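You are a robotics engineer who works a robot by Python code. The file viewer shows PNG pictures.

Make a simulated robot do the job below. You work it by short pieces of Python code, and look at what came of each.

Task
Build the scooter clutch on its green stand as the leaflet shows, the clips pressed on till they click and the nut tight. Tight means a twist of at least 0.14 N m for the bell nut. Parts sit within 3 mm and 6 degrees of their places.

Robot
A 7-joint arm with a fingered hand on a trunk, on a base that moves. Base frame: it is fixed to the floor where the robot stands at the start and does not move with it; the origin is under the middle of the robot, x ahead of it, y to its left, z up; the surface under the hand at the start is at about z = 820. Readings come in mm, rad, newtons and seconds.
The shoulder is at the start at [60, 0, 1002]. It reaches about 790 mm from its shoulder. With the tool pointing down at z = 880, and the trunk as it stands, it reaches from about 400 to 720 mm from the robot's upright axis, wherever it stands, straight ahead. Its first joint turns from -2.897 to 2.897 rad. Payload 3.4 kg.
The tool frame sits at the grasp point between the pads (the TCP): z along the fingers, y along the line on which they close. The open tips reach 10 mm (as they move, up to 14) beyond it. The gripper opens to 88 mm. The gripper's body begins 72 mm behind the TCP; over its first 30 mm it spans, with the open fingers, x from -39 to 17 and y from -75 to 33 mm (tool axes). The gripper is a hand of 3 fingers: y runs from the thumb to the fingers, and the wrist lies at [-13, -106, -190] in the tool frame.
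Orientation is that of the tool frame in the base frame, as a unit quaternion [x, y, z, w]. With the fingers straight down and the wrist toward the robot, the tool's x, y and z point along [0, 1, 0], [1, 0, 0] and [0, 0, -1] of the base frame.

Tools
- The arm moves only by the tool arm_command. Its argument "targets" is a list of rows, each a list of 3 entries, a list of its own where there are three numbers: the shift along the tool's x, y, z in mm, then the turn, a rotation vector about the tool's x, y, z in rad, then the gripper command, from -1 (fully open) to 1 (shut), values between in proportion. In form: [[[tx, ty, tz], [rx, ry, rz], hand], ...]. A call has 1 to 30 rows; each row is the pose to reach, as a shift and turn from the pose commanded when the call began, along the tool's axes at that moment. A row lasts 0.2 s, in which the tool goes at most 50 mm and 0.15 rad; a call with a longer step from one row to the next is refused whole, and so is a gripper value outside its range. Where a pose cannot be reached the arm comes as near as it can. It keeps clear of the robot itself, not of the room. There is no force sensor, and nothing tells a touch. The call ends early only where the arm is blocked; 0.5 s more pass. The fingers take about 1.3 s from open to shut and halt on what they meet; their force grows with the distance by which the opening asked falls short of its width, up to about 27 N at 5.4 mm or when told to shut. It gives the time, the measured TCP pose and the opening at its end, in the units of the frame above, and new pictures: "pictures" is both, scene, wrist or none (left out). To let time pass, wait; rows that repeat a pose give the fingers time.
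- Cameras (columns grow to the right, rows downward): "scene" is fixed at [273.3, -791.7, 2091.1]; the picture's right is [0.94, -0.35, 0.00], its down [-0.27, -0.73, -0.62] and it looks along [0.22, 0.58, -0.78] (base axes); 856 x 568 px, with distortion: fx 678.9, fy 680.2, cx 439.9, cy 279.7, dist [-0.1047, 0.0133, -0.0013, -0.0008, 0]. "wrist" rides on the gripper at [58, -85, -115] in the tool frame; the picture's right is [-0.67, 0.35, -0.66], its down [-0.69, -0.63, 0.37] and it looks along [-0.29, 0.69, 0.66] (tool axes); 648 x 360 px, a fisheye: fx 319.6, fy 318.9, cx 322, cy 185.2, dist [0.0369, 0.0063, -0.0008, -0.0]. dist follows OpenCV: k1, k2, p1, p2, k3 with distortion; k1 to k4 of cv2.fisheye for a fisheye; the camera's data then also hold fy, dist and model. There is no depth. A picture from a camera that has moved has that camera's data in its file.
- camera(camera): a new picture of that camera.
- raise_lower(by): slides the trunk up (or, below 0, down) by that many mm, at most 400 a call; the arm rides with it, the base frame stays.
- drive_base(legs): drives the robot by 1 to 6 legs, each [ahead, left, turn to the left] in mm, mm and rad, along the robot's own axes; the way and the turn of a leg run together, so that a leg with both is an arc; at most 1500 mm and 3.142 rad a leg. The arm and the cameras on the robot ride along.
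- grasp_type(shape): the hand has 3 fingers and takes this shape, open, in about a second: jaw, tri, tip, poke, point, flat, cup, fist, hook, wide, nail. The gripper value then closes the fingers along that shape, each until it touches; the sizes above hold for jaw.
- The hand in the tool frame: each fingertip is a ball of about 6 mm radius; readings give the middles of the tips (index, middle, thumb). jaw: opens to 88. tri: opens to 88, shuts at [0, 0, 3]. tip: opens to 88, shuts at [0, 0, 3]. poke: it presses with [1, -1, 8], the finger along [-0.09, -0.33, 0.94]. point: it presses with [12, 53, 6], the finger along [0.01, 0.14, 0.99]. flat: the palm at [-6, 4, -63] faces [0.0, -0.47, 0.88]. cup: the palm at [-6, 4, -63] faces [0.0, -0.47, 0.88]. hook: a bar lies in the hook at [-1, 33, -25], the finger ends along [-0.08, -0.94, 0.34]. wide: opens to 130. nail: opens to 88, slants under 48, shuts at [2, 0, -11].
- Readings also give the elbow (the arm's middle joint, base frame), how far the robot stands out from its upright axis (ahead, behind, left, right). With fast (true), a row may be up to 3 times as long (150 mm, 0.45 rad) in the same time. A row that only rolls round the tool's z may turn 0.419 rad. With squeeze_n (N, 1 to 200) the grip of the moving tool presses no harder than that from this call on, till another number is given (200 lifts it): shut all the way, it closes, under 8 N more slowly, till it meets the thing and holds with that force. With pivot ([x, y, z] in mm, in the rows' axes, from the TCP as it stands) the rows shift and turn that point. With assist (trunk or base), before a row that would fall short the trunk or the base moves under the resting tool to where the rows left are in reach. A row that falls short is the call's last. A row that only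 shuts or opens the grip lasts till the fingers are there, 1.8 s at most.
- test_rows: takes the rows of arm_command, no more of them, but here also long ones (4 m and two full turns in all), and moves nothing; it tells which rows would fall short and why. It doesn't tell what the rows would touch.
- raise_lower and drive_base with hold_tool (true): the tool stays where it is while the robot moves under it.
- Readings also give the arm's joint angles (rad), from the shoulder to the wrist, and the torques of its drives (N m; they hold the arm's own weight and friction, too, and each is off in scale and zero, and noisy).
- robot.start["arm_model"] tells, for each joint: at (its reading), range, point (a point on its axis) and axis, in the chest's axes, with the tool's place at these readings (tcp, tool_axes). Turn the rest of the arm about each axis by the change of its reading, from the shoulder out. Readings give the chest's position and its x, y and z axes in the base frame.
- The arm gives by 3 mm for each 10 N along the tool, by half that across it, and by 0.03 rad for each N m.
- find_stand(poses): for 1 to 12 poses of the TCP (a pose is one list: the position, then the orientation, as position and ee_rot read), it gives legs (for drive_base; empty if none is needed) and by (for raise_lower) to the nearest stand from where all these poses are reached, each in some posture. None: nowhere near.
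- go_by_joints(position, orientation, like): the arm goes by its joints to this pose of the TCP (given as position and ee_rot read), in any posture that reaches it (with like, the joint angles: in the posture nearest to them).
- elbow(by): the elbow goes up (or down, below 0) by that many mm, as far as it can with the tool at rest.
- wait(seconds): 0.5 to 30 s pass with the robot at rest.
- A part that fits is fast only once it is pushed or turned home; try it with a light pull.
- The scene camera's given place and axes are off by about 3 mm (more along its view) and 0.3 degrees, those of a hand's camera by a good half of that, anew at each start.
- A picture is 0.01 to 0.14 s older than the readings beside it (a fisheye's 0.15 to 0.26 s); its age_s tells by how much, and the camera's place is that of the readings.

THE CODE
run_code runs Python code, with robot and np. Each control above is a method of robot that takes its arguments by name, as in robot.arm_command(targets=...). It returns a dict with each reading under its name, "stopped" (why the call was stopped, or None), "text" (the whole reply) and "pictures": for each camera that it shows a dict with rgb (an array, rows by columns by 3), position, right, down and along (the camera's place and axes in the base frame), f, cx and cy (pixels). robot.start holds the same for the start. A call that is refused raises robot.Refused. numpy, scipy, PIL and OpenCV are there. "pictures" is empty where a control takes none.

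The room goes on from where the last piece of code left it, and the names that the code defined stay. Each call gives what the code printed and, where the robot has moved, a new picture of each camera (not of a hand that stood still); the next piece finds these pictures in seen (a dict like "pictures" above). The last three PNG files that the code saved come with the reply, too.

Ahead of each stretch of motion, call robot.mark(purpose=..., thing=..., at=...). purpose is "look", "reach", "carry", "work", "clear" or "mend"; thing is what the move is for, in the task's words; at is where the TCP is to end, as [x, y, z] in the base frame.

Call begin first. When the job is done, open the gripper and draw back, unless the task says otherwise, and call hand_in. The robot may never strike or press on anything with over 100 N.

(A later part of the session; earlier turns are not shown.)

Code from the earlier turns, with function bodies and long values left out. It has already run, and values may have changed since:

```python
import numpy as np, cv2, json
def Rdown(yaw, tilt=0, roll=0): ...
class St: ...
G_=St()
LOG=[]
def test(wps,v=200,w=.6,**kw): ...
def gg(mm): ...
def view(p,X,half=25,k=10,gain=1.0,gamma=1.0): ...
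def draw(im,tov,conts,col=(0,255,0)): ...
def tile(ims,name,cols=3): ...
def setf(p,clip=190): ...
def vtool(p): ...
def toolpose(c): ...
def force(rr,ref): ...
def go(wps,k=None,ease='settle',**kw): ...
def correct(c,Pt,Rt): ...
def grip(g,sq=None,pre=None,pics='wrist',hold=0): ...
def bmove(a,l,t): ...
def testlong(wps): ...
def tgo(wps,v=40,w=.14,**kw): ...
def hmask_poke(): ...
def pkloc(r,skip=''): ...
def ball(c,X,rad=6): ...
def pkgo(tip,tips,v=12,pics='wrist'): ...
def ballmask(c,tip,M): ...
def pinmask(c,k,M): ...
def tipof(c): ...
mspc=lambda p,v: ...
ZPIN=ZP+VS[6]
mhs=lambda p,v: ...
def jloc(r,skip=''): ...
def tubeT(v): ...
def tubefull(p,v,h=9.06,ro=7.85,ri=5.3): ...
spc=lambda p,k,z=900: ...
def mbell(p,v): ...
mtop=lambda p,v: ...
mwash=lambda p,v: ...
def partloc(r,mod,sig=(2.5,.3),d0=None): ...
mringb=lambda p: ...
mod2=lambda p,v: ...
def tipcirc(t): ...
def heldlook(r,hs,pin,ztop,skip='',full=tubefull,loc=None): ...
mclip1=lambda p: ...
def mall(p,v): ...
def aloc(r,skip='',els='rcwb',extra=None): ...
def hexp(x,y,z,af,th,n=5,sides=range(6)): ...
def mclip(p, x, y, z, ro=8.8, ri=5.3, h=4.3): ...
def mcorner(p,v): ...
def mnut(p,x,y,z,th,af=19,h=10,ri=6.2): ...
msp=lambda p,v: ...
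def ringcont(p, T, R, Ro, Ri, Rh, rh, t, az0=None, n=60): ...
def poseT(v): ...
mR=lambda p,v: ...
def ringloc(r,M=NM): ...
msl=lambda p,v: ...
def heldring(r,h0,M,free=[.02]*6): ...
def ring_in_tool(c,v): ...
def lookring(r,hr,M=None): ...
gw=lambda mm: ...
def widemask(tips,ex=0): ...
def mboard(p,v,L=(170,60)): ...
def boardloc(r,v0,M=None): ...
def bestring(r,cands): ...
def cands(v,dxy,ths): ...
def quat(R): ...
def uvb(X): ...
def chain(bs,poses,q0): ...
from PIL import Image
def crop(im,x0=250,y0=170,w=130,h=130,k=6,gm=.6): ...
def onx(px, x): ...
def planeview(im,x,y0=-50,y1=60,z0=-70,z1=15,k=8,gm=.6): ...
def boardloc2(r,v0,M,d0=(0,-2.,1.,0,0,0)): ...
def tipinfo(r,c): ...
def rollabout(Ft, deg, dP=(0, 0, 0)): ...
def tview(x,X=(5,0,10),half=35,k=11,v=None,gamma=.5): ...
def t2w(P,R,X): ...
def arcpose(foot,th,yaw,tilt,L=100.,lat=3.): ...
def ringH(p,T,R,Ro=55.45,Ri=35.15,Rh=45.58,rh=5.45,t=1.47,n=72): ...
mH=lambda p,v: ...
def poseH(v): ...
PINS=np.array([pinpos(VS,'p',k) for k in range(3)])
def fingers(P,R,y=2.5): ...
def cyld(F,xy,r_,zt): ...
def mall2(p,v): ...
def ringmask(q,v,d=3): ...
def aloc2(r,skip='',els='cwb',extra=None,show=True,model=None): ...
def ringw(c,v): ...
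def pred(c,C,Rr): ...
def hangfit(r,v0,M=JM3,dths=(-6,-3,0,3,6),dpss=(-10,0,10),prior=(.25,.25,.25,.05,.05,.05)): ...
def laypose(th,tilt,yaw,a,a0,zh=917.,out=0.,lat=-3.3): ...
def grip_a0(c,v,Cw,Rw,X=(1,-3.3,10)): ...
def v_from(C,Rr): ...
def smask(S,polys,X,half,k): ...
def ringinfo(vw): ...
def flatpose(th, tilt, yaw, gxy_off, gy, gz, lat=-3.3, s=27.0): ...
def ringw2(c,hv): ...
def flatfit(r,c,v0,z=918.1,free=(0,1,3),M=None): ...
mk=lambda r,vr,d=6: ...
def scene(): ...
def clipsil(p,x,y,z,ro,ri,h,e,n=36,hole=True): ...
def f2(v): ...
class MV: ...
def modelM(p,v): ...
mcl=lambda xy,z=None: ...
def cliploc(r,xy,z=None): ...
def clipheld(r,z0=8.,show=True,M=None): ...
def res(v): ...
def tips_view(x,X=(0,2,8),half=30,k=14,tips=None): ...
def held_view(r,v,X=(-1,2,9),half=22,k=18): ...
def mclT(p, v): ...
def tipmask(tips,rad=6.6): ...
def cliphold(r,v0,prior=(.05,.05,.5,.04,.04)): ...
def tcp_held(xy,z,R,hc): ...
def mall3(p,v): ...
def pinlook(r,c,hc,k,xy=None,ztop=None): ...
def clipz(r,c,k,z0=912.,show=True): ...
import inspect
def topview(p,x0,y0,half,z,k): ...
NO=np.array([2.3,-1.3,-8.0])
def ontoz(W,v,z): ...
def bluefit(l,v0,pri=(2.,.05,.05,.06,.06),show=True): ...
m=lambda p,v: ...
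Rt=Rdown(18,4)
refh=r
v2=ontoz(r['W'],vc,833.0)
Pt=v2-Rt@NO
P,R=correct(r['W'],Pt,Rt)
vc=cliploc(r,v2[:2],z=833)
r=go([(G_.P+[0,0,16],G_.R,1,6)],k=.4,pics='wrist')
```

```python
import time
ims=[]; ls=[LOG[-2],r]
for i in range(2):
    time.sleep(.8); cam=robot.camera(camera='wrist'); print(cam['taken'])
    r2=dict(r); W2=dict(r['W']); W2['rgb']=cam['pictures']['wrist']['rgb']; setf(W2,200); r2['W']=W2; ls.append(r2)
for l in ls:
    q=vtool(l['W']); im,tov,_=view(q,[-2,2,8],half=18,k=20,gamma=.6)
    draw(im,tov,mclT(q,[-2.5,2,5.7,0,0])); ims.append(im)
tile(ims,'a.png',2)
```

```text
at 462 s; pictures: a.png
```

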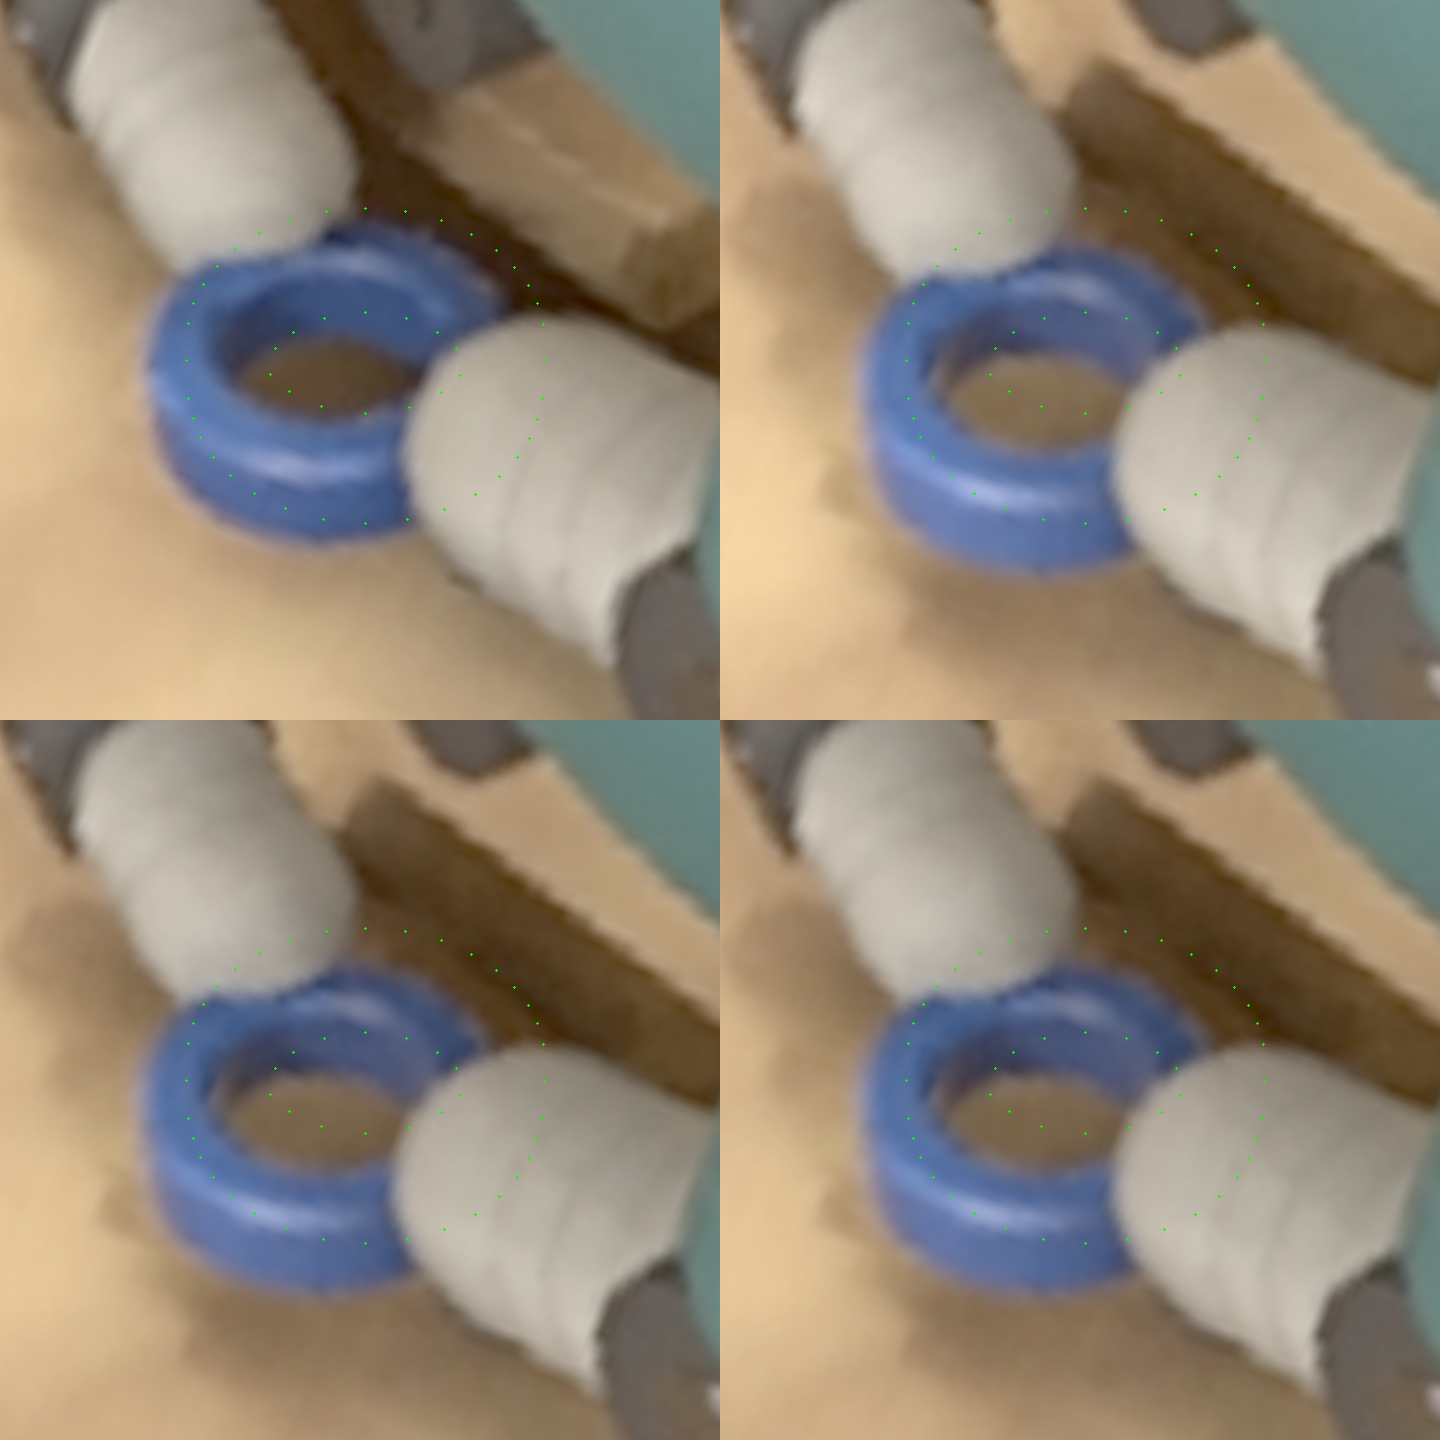

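```python
Pg=G_.P+[0,0,-16]
dx=G_.R@np.array([3.3,-1.8,0]); dx[2]=0
robot.mark(purpose='mend',thing='third blue clip: grip it again, centred',at=(Pg+dx).round(1).tolist())
r=go([(Pg+[0,0,3],G_.R,1,6),(Pg+[0,0,2.2],G_.R,1,1),(Pg+[0,0,2.2],G_.R,gg(29),.5),(Pg+[0,0,2.4],G_.R,gg(29),.1),(Pg+dx+[0,0,2.4],G_.R,gg(29),3),(Pg+dx,G_.R,gg(29),2)],k=0,pics='wrist',squeeze_n=200)
print(force(r,refh))
Pe,Re=toolpose(r['W']); vc=cliploc(r,(Pe+Re@np.array([2,-1,-6]))[:2],z=833.5)
def intool(r,v,z=-6.3):
    Pe,Re=toolpose(r['W']); x=Re.T@(v-Pe); C=Re.T@(r['W']['position']-Pe); return x+(x-C)*(z-x[2])/(x[2]-C[2])
print(intool(r,vc))
```

```text
t 465.2 aim [ 592.63 -267.67  824.49] est-aim [-0.77 -2.42  3.  ] rerr [-0.54  0.07  0.07] gap 32.0 None
   tips [[0.3, 21.2, -9.9], [-7.7, -3.8, -40.1], [1.7, -24.5, -12.1]] q [-1.133, -0.607, -1.986, 2.248, 0.087, 0.171, -1.065] tau [-1.6, 5.42, 2.18, 0.18, 0.08, 0.23, 0.08]
[-2.44 -2.22 11.69]
clip [ 590.25 -265.7   834.32] sc 31.1 in tool [ 4.61  0.23 -6.86]
[ 4.33  0.68 -6.3 ]
at 465 s; pictures: scene, wrist, b.png
```

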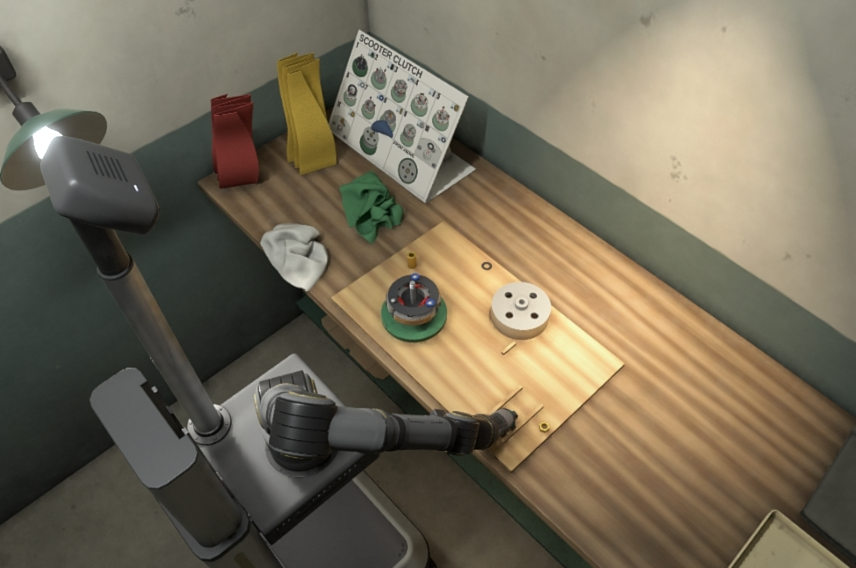

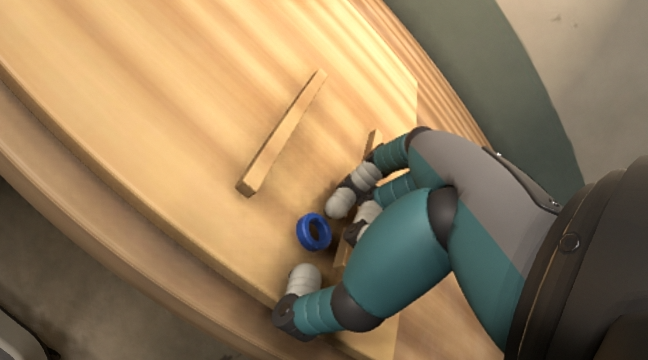

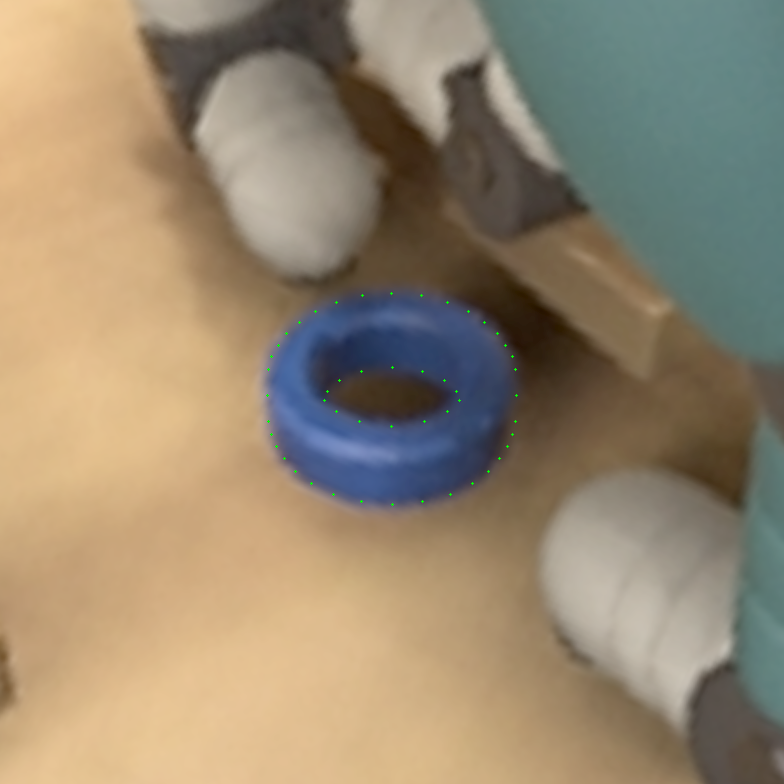

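```python
Pe,Re=toolpose(r['W']); x=intool(r,vc); Xc=Pe+Re@x; print(Xc,Pe)
Pt=Xc-Rt@np.array([1.3,-1.0,-6.3]); Pt[2]=Pe[2]-2.1; print(Pt,G_.P)
r=go([(np.r_[Pe[:2],Pe[2]+2],Rt,gg(29),3),(np.r_[Pt[:2],Pe[2]+2.5],Rt,gg(29),2),(np.r_[Pt[:2],Pe[2]+1.5],Rt,gg(29),1),(Pt,Rt,gg(29),2)],k=0,pics='wrist')
print(force(r,refh))
vc=cliploc(r,Xc[:2],z=833.8); print(intool(r,vc))
```

```text
[ 590.79 -265.83  833.79] [ 591.86 -270.09  827.49]
[ 592.56 -266.62  825.39] [ 592.63 -267.67  824.49]
t 467.2 aim [ 592.56 -266.62  825.39] est-aim [-0.38 -0.91  1.12] rerr [-0.17  0.2  -0.09] gap 32.2 None
   tips [[0.3, 21.2, -9.9], [-7.7, -3.8, -40.1], [1.7, -24.5, -12.1]] q [-1.126, -0.611, -1.979, 2.251, 0.087, 0.175, -1.061] tau [-1.0, 6.69, 3.49, -2.22, 0.06, -0.14, 0.0]
[-0.59 -0.44  2.9 ]
clip [ 591.03 -265.24  832.67] sc 29.8 in tool [ 2.52  0.   -6.17]
[ 2.58 -0.1  -6.3 ]
at 467 s; pictures: scene, wrist, b.png
```

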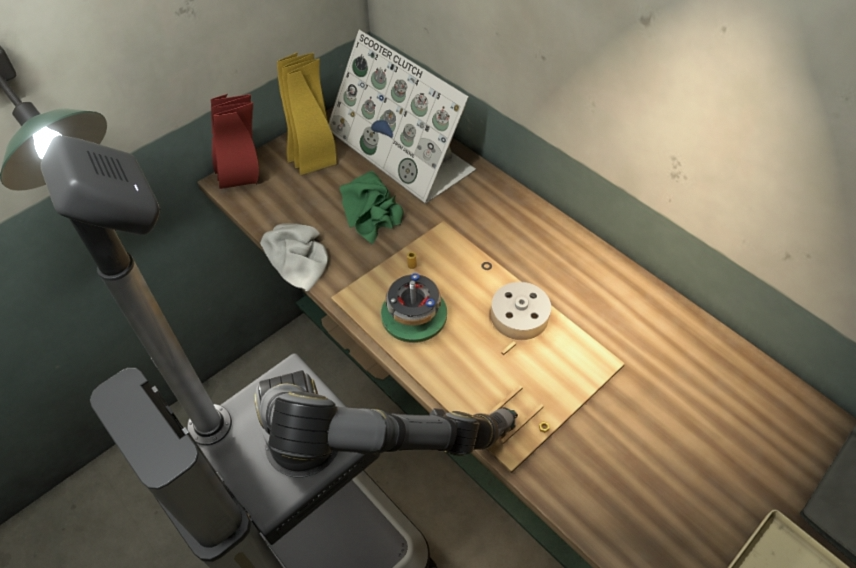

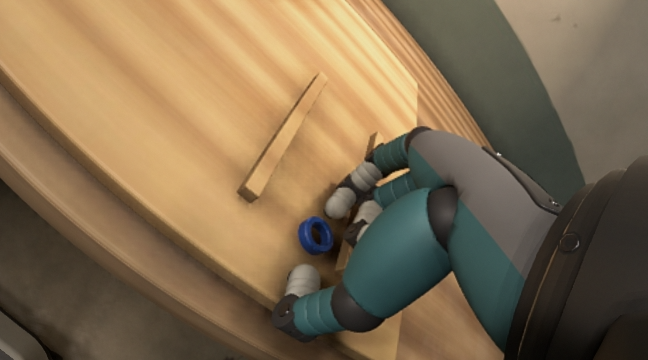

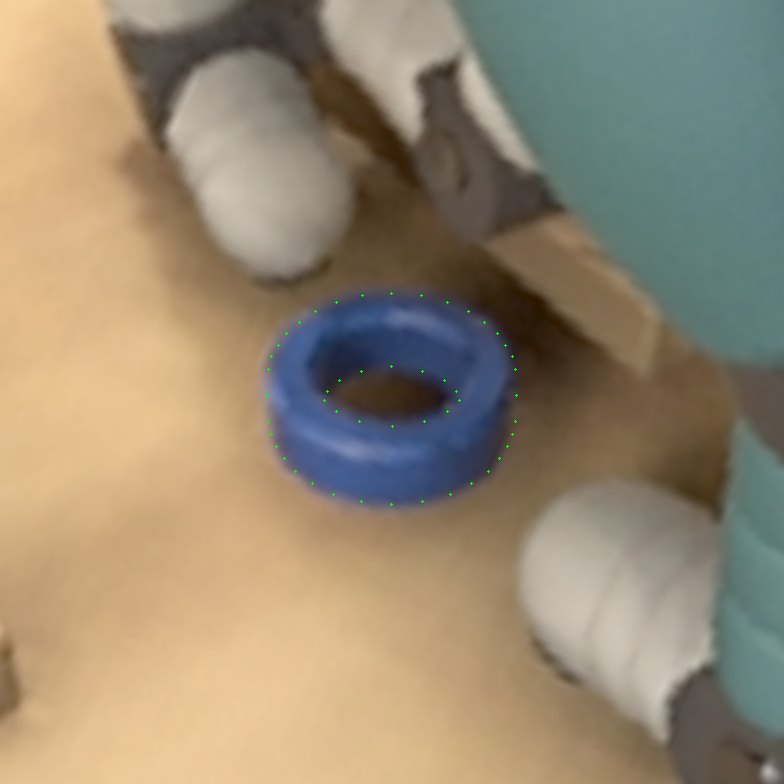

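```python
d=G_.R@np.array([1.7,.3,0]); d[2]=0
r=go([(G_.P+[0,0,2.8],G_.R,gg(29),3),(G_.P+d*1.15+[0,0,3],G_.R,gg(29),2),(G_.P+d+[0,0,2],G_.R,gg(29),1),(G_.P+d+[0,0,-.7],G_.R,gg(29),2)],k=0,pics='wrist')
print(force(r,refh))
vc=cliploc(r,Xc[:2],z=833.3); print(intool(r,vc))
```

```text
t 469.0 aim [ 592.32 -264.91  824.69] est-aim [-0.3  -1.5   3.08] rerr [-0.2   0.36  0.07] gap 31.5 None
   tips [[0.3, 21.2, -9.9], [-7.7, -3.8, -40.1], [1.0, -22.6, -12.9]] q [-1.131, -0.607, -1.979, 2.253, 0.087, 0.171, -1.056] tau [-0.85, 6.26, 1.92, -1.46, -0.05, -0.02, -0.06]
[-0.96  0.31  8.33]
clip [ 590.13 -266.05  834.25] sc 34.9 in tool [ 0.91 -1.26 -6.57]
[ 0.77 -1.06 -6.3 ]
at 469 s; pictures: scene, wrist, b.png
```

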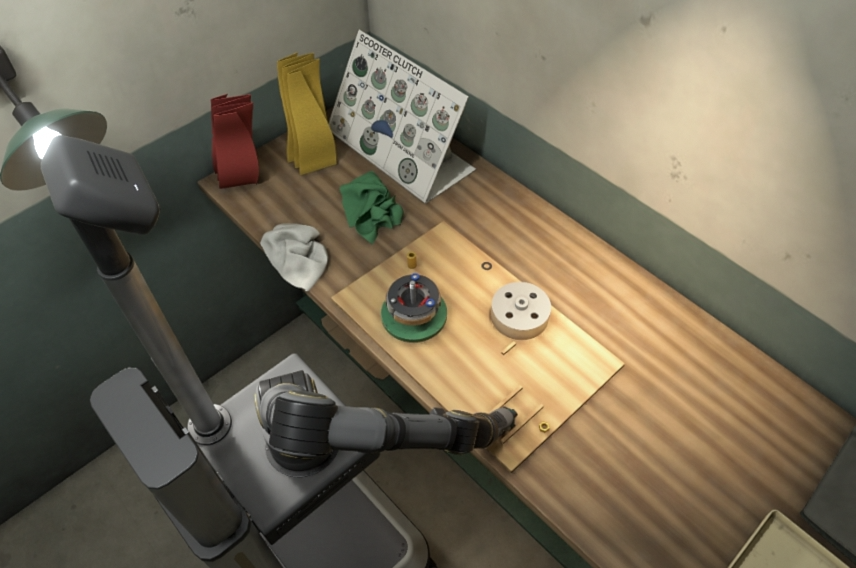

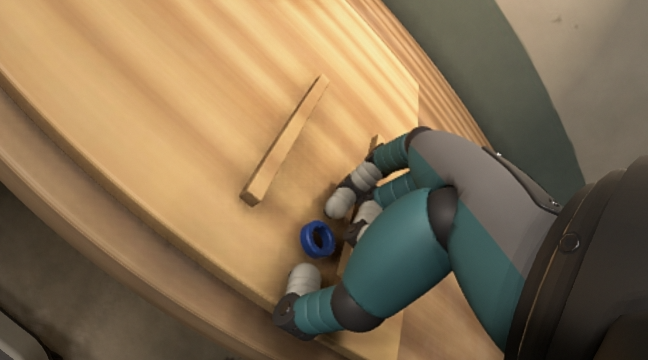

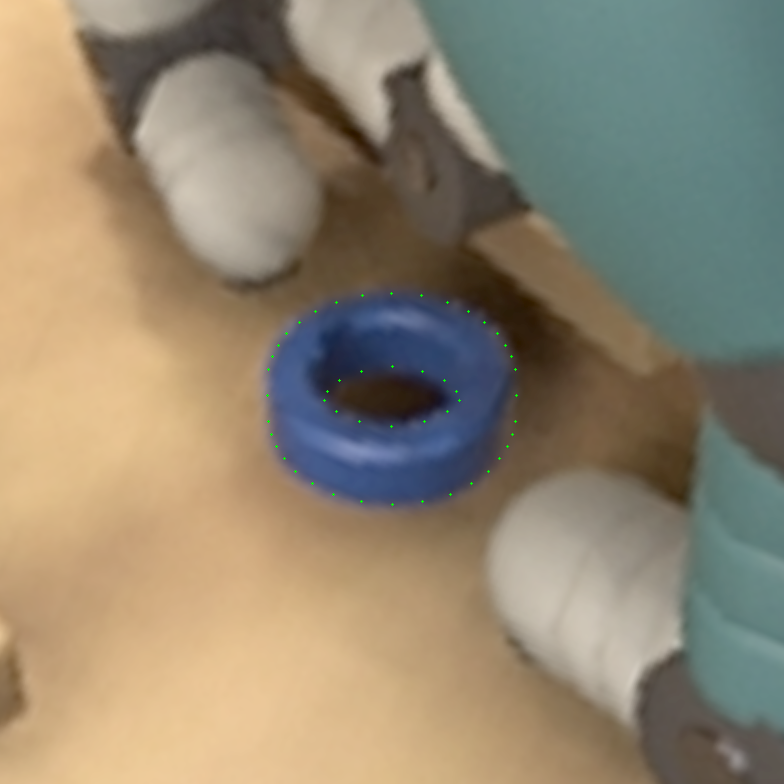

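```python
r=grip(1,sq=5,hold=2,pre=[0,0,.6]); r1=r
if r['finger_gap']<16:
    robot.mark(purpose='carry',thing='third blue clip',at=[float(PINS[1][0]),float(PINS[1][1]),917.])
    r=go([(G_.P+[0,0,16],G_.R,1,6)],k=.4,pics='wrist')
ims=[]
for l in (r1,r):
    q=vtool(l['W']); im,tov,_=view(q,[-2,2,8],half=18,k=20,gamma=.6)
    draw(im,tov,mclT(q,[-2.5,2,5.7,0,0])); ims.append(im)
tile(ims,'a.png',2)
```

```text
t 471.0 gap 12.1 tips [[1.4, 10.8, -9.5], [-7.0, -2.5, -45.3], [1.8, -14.3, -13.1]] None
t 472.4 aim [ 592.32 -264.91  841.29] est-aim [0.21 0.55 0.71] rerr [-0.14  0.04 -0.09] gap 11.4 None
   tips [[2.9, 10.1, -9.7], [-7.0, -2.5, -45.3], [2.5, -14.9, -11.1]] q [-1.075, -0.574, -1.913, 2.257, 0.103, 0.206, -1.044] tau [-0.02, 6.88, 4.49, -3.1, 0.13, -0.16, 0.01]
at 472 s; pictures: scene, wrist, a.png
```

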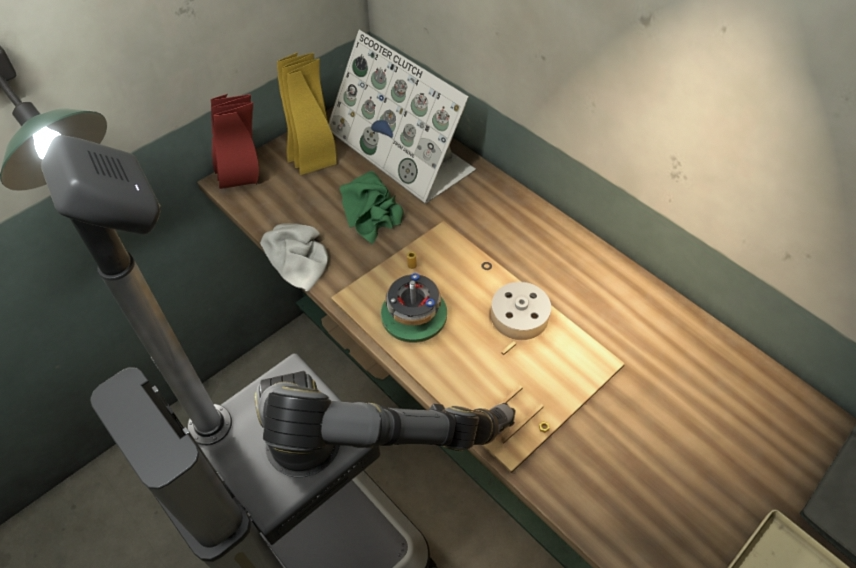

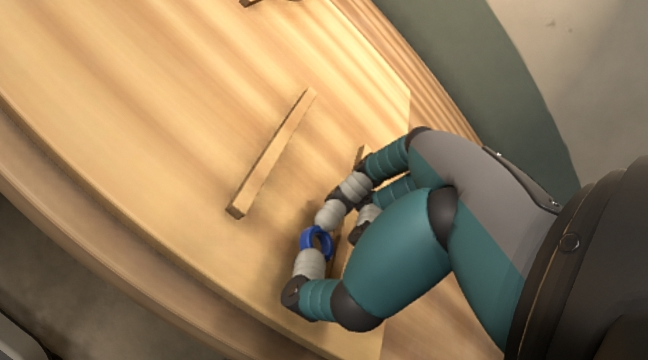

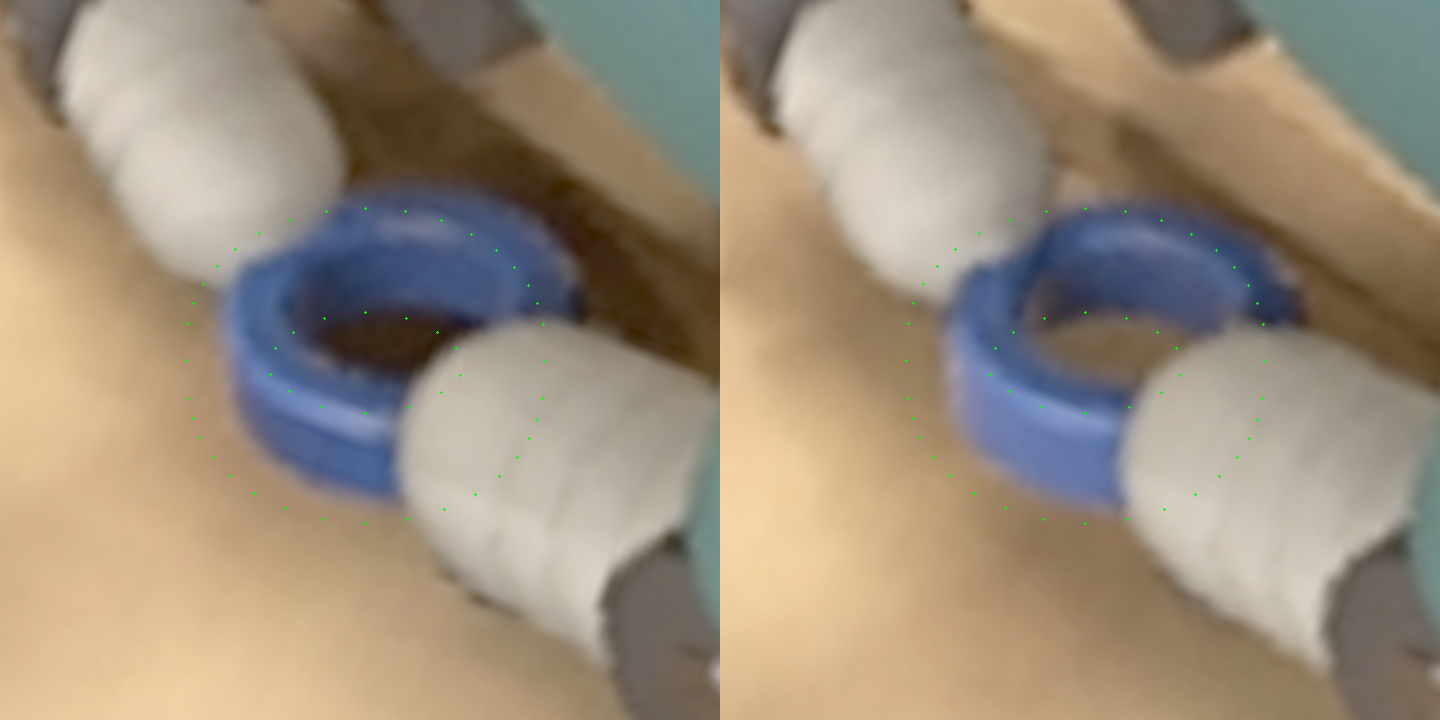

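```python
hc=cliphold(r,(-2.4,-.4,5.7,0,3),prior=(.6,.05,.5,.04,.04))
Rt=Rdown(-70,3.5); Pt=tcp_held(PINS[1],ZPIN+5.5,Rt,hc)
r=tgo([(G_.P+[0,30,12],Rdown(10,4),1,22),([578,-120,870],Rdown(-28,4),1,30),([535,-35,925],Rdown(-58,3.5),1,30),(Pt+[8,-25,10],Rt,1,28),(Pt,Rt,1,14)],v=30,w=.12)
if r is not None:
    hc=cliphold(r,hc,prior=(.6,.05,.3,.04,.04)); c=aloc2(r,skip='q0q1q2',model=mall3); pinlook(r,c,hc,1); refp=r
```

```text
held [-3.64  0.36  6.32 -0.93  3.65] sc 19.9
t 478.4 aim [485.57  61.33 917.48] est-aim [ 0.58 -0.61 -0.87] rerr [-0.11  0.02  0.05] gap 10.9 None
   tips [[2.7, 10.0, -10.3], [-7.0, -2.5, -45.3], [1.2, -15.3, -11.2]] q [-1.532, 0.567, -1.162, 1.868, -0.127, 1.337, 2.018] tau [-0.01, -6.95, -4.81, -3.96, -0.38, 0.02, -0.07]
held [ 1.86 -2.86  1.41  5.33  8.87] sc 15.9
loc [-0.45  2.3  -2.04 -0.21 -0.31 -0.19] [0.34] [485.93  62.69 914.84]
clip at [483.83  60.06 916.37] move [0.71 5.17] above pin top -1.7
at 478 s; pictures: scene, wrist, a.png, b.png
```

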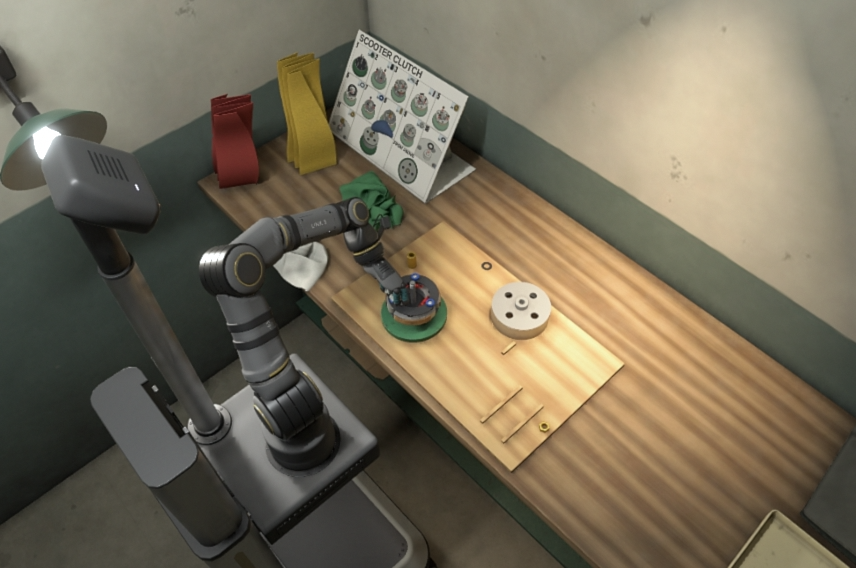

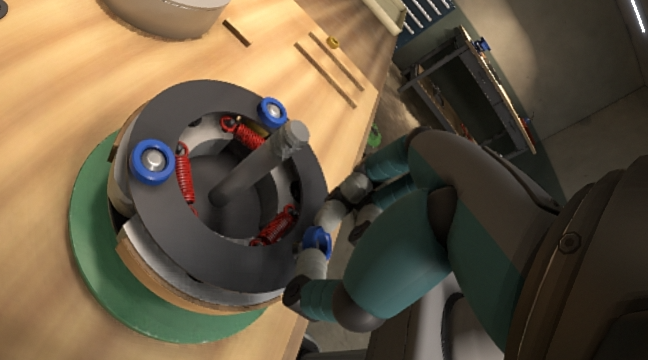

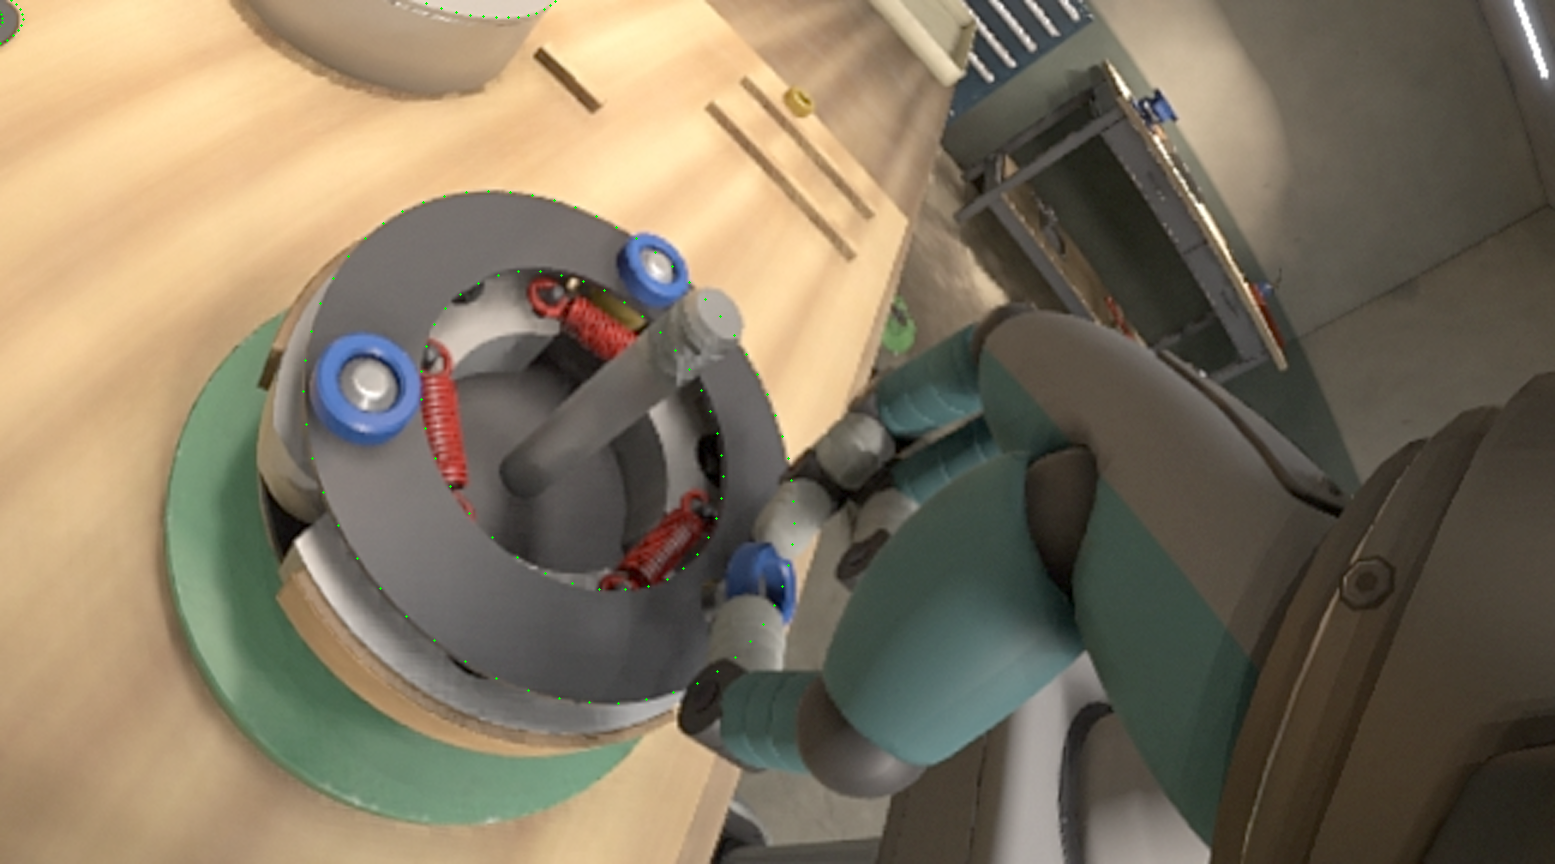

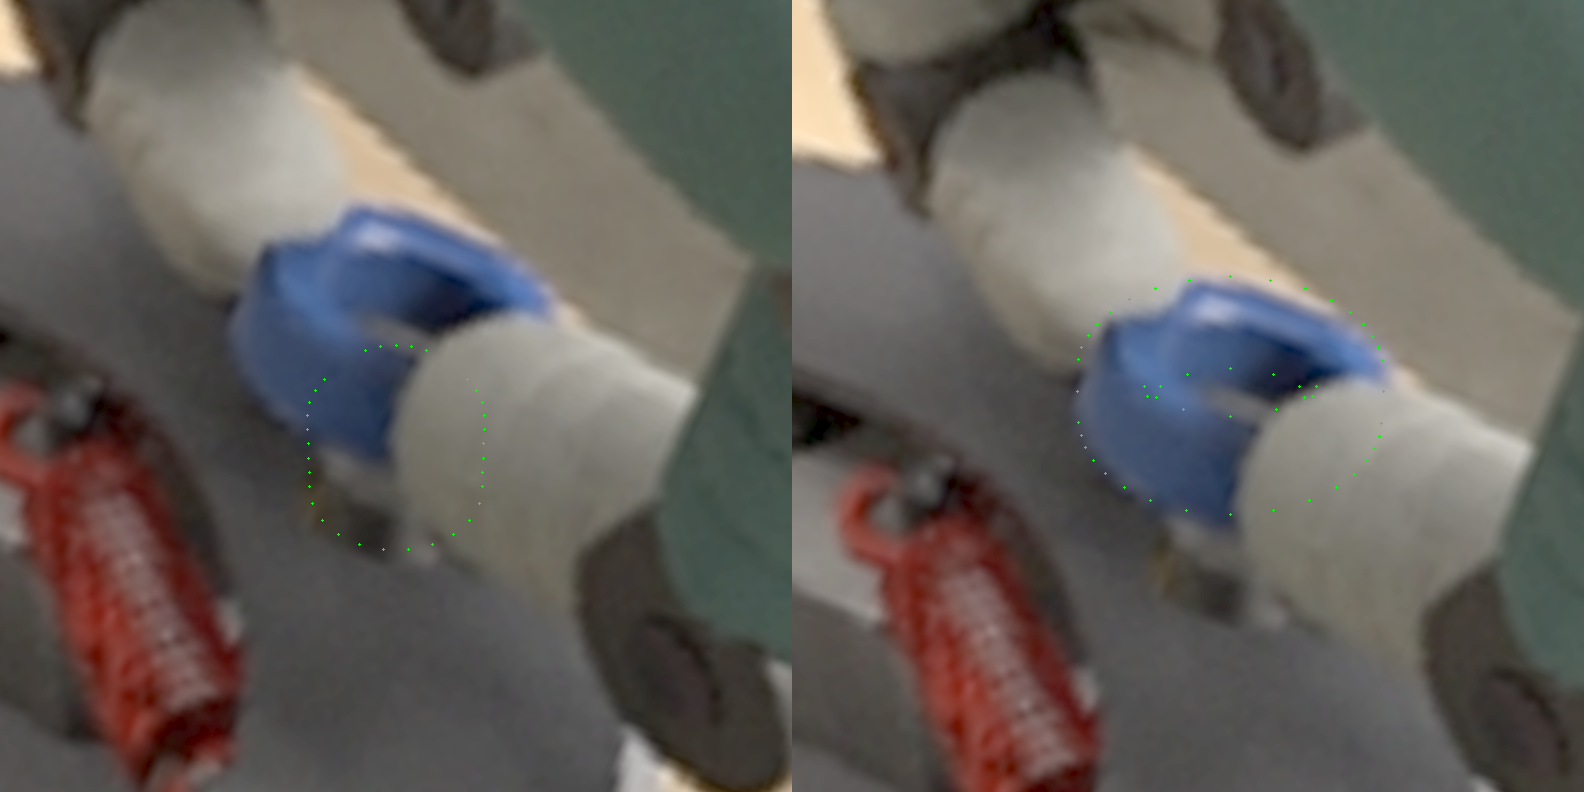

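```python
src=inspect.getsource(bluefit).replace("return np.r_[d,(v-np.array(v0))*np.array(pri)]","d=np.sqrt(2*.25**2*(np.sqrt(1+(d/.25)**2)-1)); return np.r_[d,(v-np.array(v0))*np.array(pri)]").replace("loss='soft_l1',f_scale=.25,","")
src=src.replace("keep=(np.linalg.norm(cs-tp[0],axis=1)>7*k)&(np.linalg.norm(cs-tp[1],axis=1)>7.8*k)&~((cs[:,0]>tp[1][0]-40)&(cs[:,1]>tp[1][1]-170))","keep=(np.linalg.norm(cs-tp[0],axis=1)>6.6*k)&(np.linalg.norm(cs-tp[1],axis=1)>7.*k)&~((cs[:,0]>tp[1][0]-60)&(cs[:,0]<tp[1][0]+20)&(cs[:,1]>tp[1][1]-170))")
src=src.replace("m=(bl>.06)","m=(bl>.04)")
exec(src)
ims=[]
for a in(12,22,32):
    v,im=bluefit(r,(-2.7,0,5,a,3),pri=(3.,.05,.05,.01,.02)); ims.append(im)
tile(ims,'a.png',3)
```

```text
held [-2.71  0.16  5.99 13.19  3.73] med 0.14
held [-2.73  0.17  5.98 14.37  2.39] med 0.12
held [-2.73  0.18  6.02 14.18  2.76] med 0.12
at 478 s; pictures: none, as the robot has not moved
```

View a.png

```text
The path a.png is not an absolute path, it should start with `/`. Maybe you meant /a.png?
```

```python
Image.fromarray(ims[1]).save('c.png'); hc=v; pinlook(r,c,hc,1)
```

```text
clip at [485.02  65.69 920.66] move [-0.49 -0.45] above pin top 2.6
at 478 s; pictures: c.png, b.png
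```

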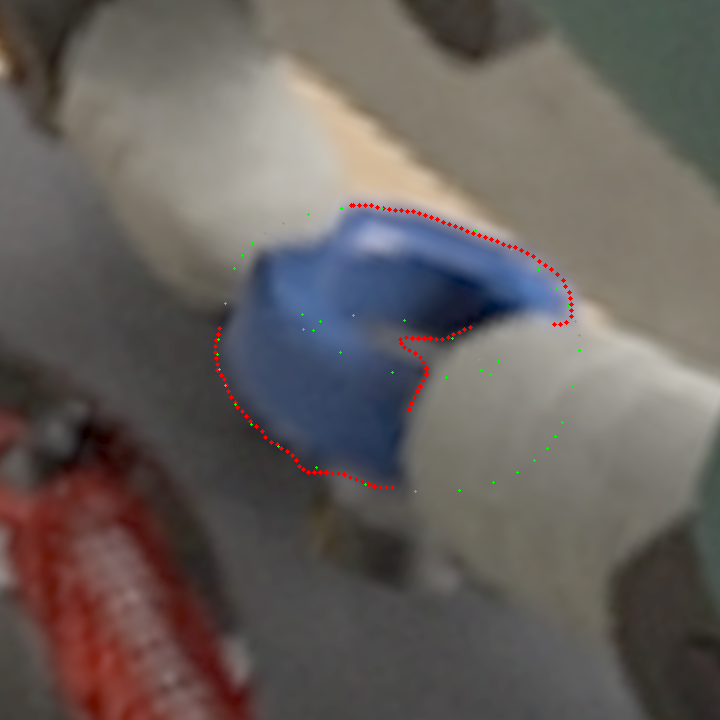

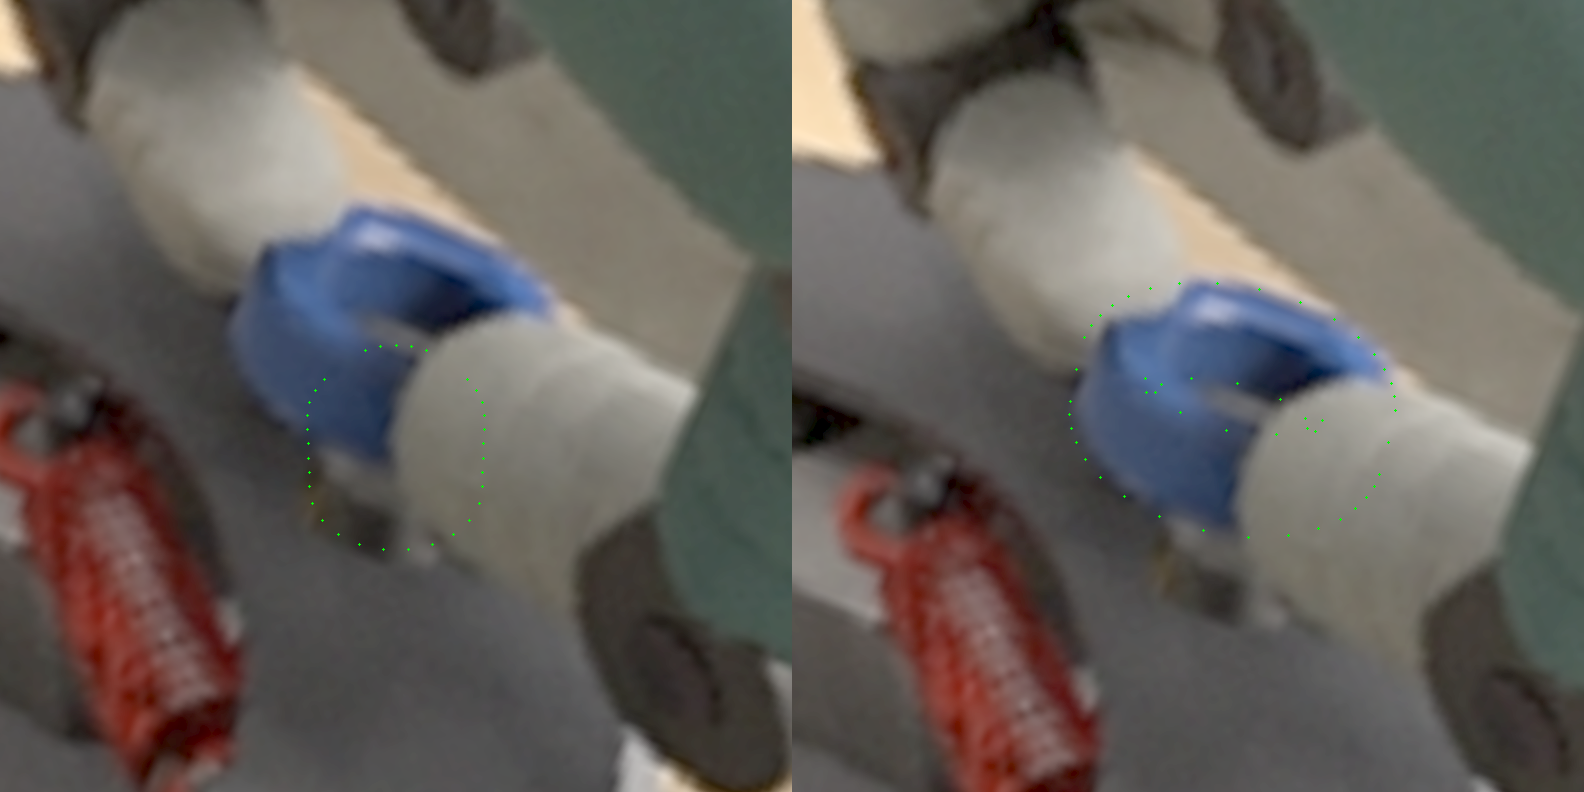

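```python
pin1=np.array([484.6,65.5]); cc=np.array([-2.7,.1,8.6])
Rt=Rdown(-70,3.5,-15); Pt=np.r_[pin1,ZPIN+2.65+.3]-t2w(np.zeros(3),Rt,cc)
P,R=correct(c,Pt,Rt); print(P-G_.P)
r=tgo([(P+[0,0,1.8],R,1,2),(P,R,1,2)],w=.07,k=.3,pics='wrist')
print(force(r,refp))
v,im=bluefit(r,(-2.7,0,5.9,18,3),pri=(3.,.05,.05,.05,.05)); c=aloc2(r,skip='q0q1q2',model=mall3,show=False); Image.fromarray(im).save('a.png'); pinlook(r,c,v,1,xy=pin1)
print('centre',t2w(*toolpose(c),v[:3]+[0,0,2.65])-np.r_[pin1,ZPIN])
```

```text
[-2.36 -0.99 -1.93]
t 480.2 aim [483.61  59.91 914.95] est-aim [ 1.07 -1.68 -0.2 ] rerr [ 0.06  0.31 -0.22] gap 10.8 None
   tips [[2.7, 10.0, -10.3], [-7.0, -2.5, -45.3], [2.3, -14.1, -12.0]] q [-1.29, 0.66, -1.026, 1.686, -0.044, 1.536, 1.768] tau [0.04, -8.83, -4.85, -3.87, -0.34, 0.07, -0.05]
[ 0.25 -0.34 -0.79]
held [-2.73  0.14  6.48 10.45  6.18] med 0.17
loc [ 0.11  2.31 -0.65  0.01 -0.05  0.  ] [0.3] [484.88  60.55 914.02]
clip at [485.52  64.06 920.09] move [-0.92  1.44] above pin top 2.0
centre [ 1.53 -1.07  4.57]
at 480 s; pictures: scene, wrist, a.png, b.png
```

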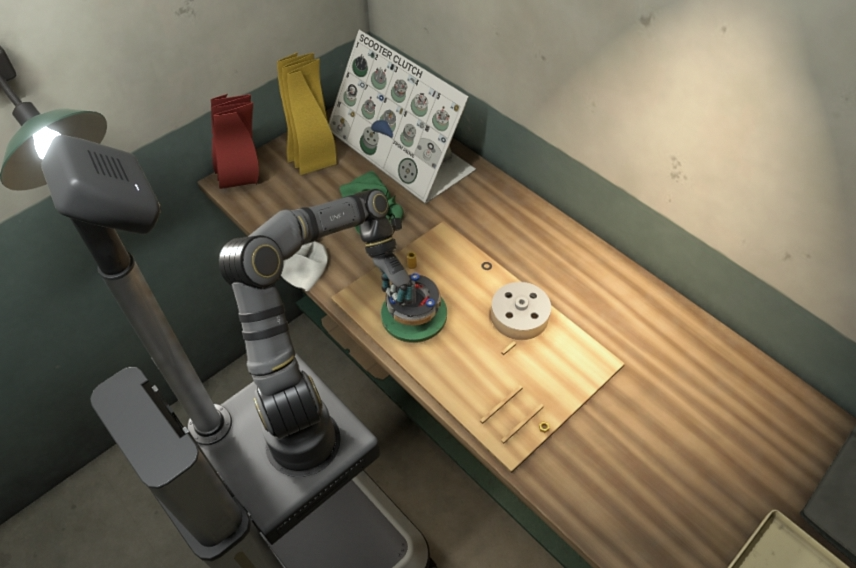

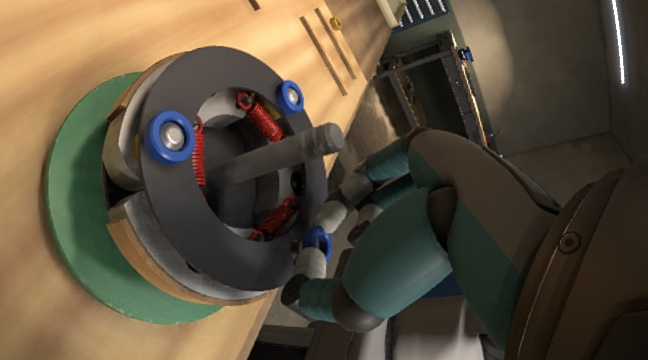

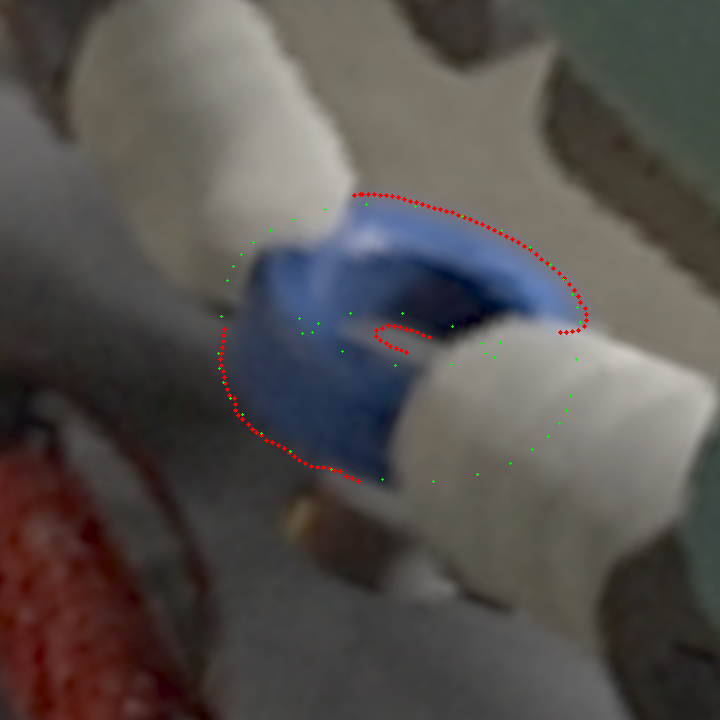

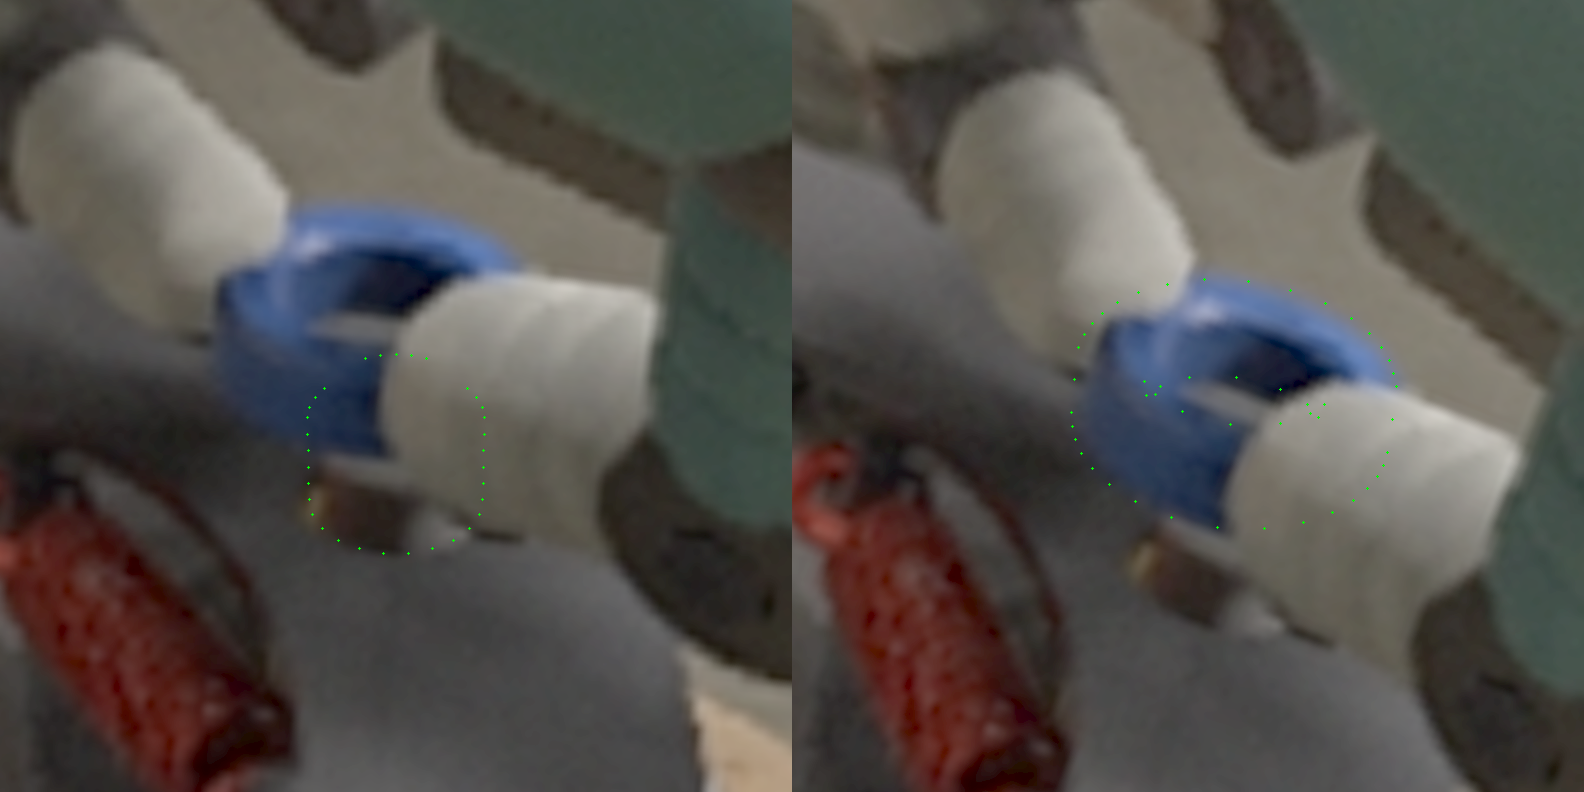

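```python
d=np.r_[-1.3,.9,0]; print(G_.P)
P=G_.P+d+[.3,-.5,0]
r=go([(P+[0,0,-1],G_.R,1,1.5),(P+[0,0,-2],G_.R,1,1)],k=0,pics='wrist')
c=aloc2(r,skip='q0q1q2',model=mall3,show=False); pinlook(r,c,v,1,xy=pin1)
e=t2w(*toolpose(c),v[:3]+[0,0,2.65])-np.r_[pin1,ZPIN]; print('centre',e)
if np.linalg.norm(e[:2])<1.5:
    r=go([(G_.P+np.r_[-e[:2],-1],G_.R,1,1.5),(G_.P+np.r_[-e[:2],-(e[2]-2.65)-5.6],G_.R,1,2)],k=0,pics='wrist')
    print(force(r,refp)); c=aloc2(r,skip='q0q1q2',model=mall3,show=False); pinlook(r,c,v,1,xy=pin1)
```

```text
[483.93  59.4  914.89]
t 481.3 aim [482.93  59.8  912.89] est-aim [-0.15 -0.35  1.13] rerr [ 0.08  0.11 -0.03] gap 10.9 None
   tips [[2.7, 10.0, -10.3], [-7.0, -2.5, -45.3], [2.3, -14.1, -12.0]] q [-1.293, 0.658, -1.025, 1.689, -0.042, 1.534, 1.772] tau [-0.61, -8.73, -4.65, -3.61, -0.26, 0.09, 0.06]
loc [ 1.56  1.03 -0.53  0.08 -0.04  0.05] [0.29] [484.49  60.56 913.29]
clip at [485.12  64.06 919.36] move [-0.52  1.44] above pin top 1.3
centre [ 1.13 -1.07  3.84]
at 481 s; pictures: scene, wrist, b.png
```

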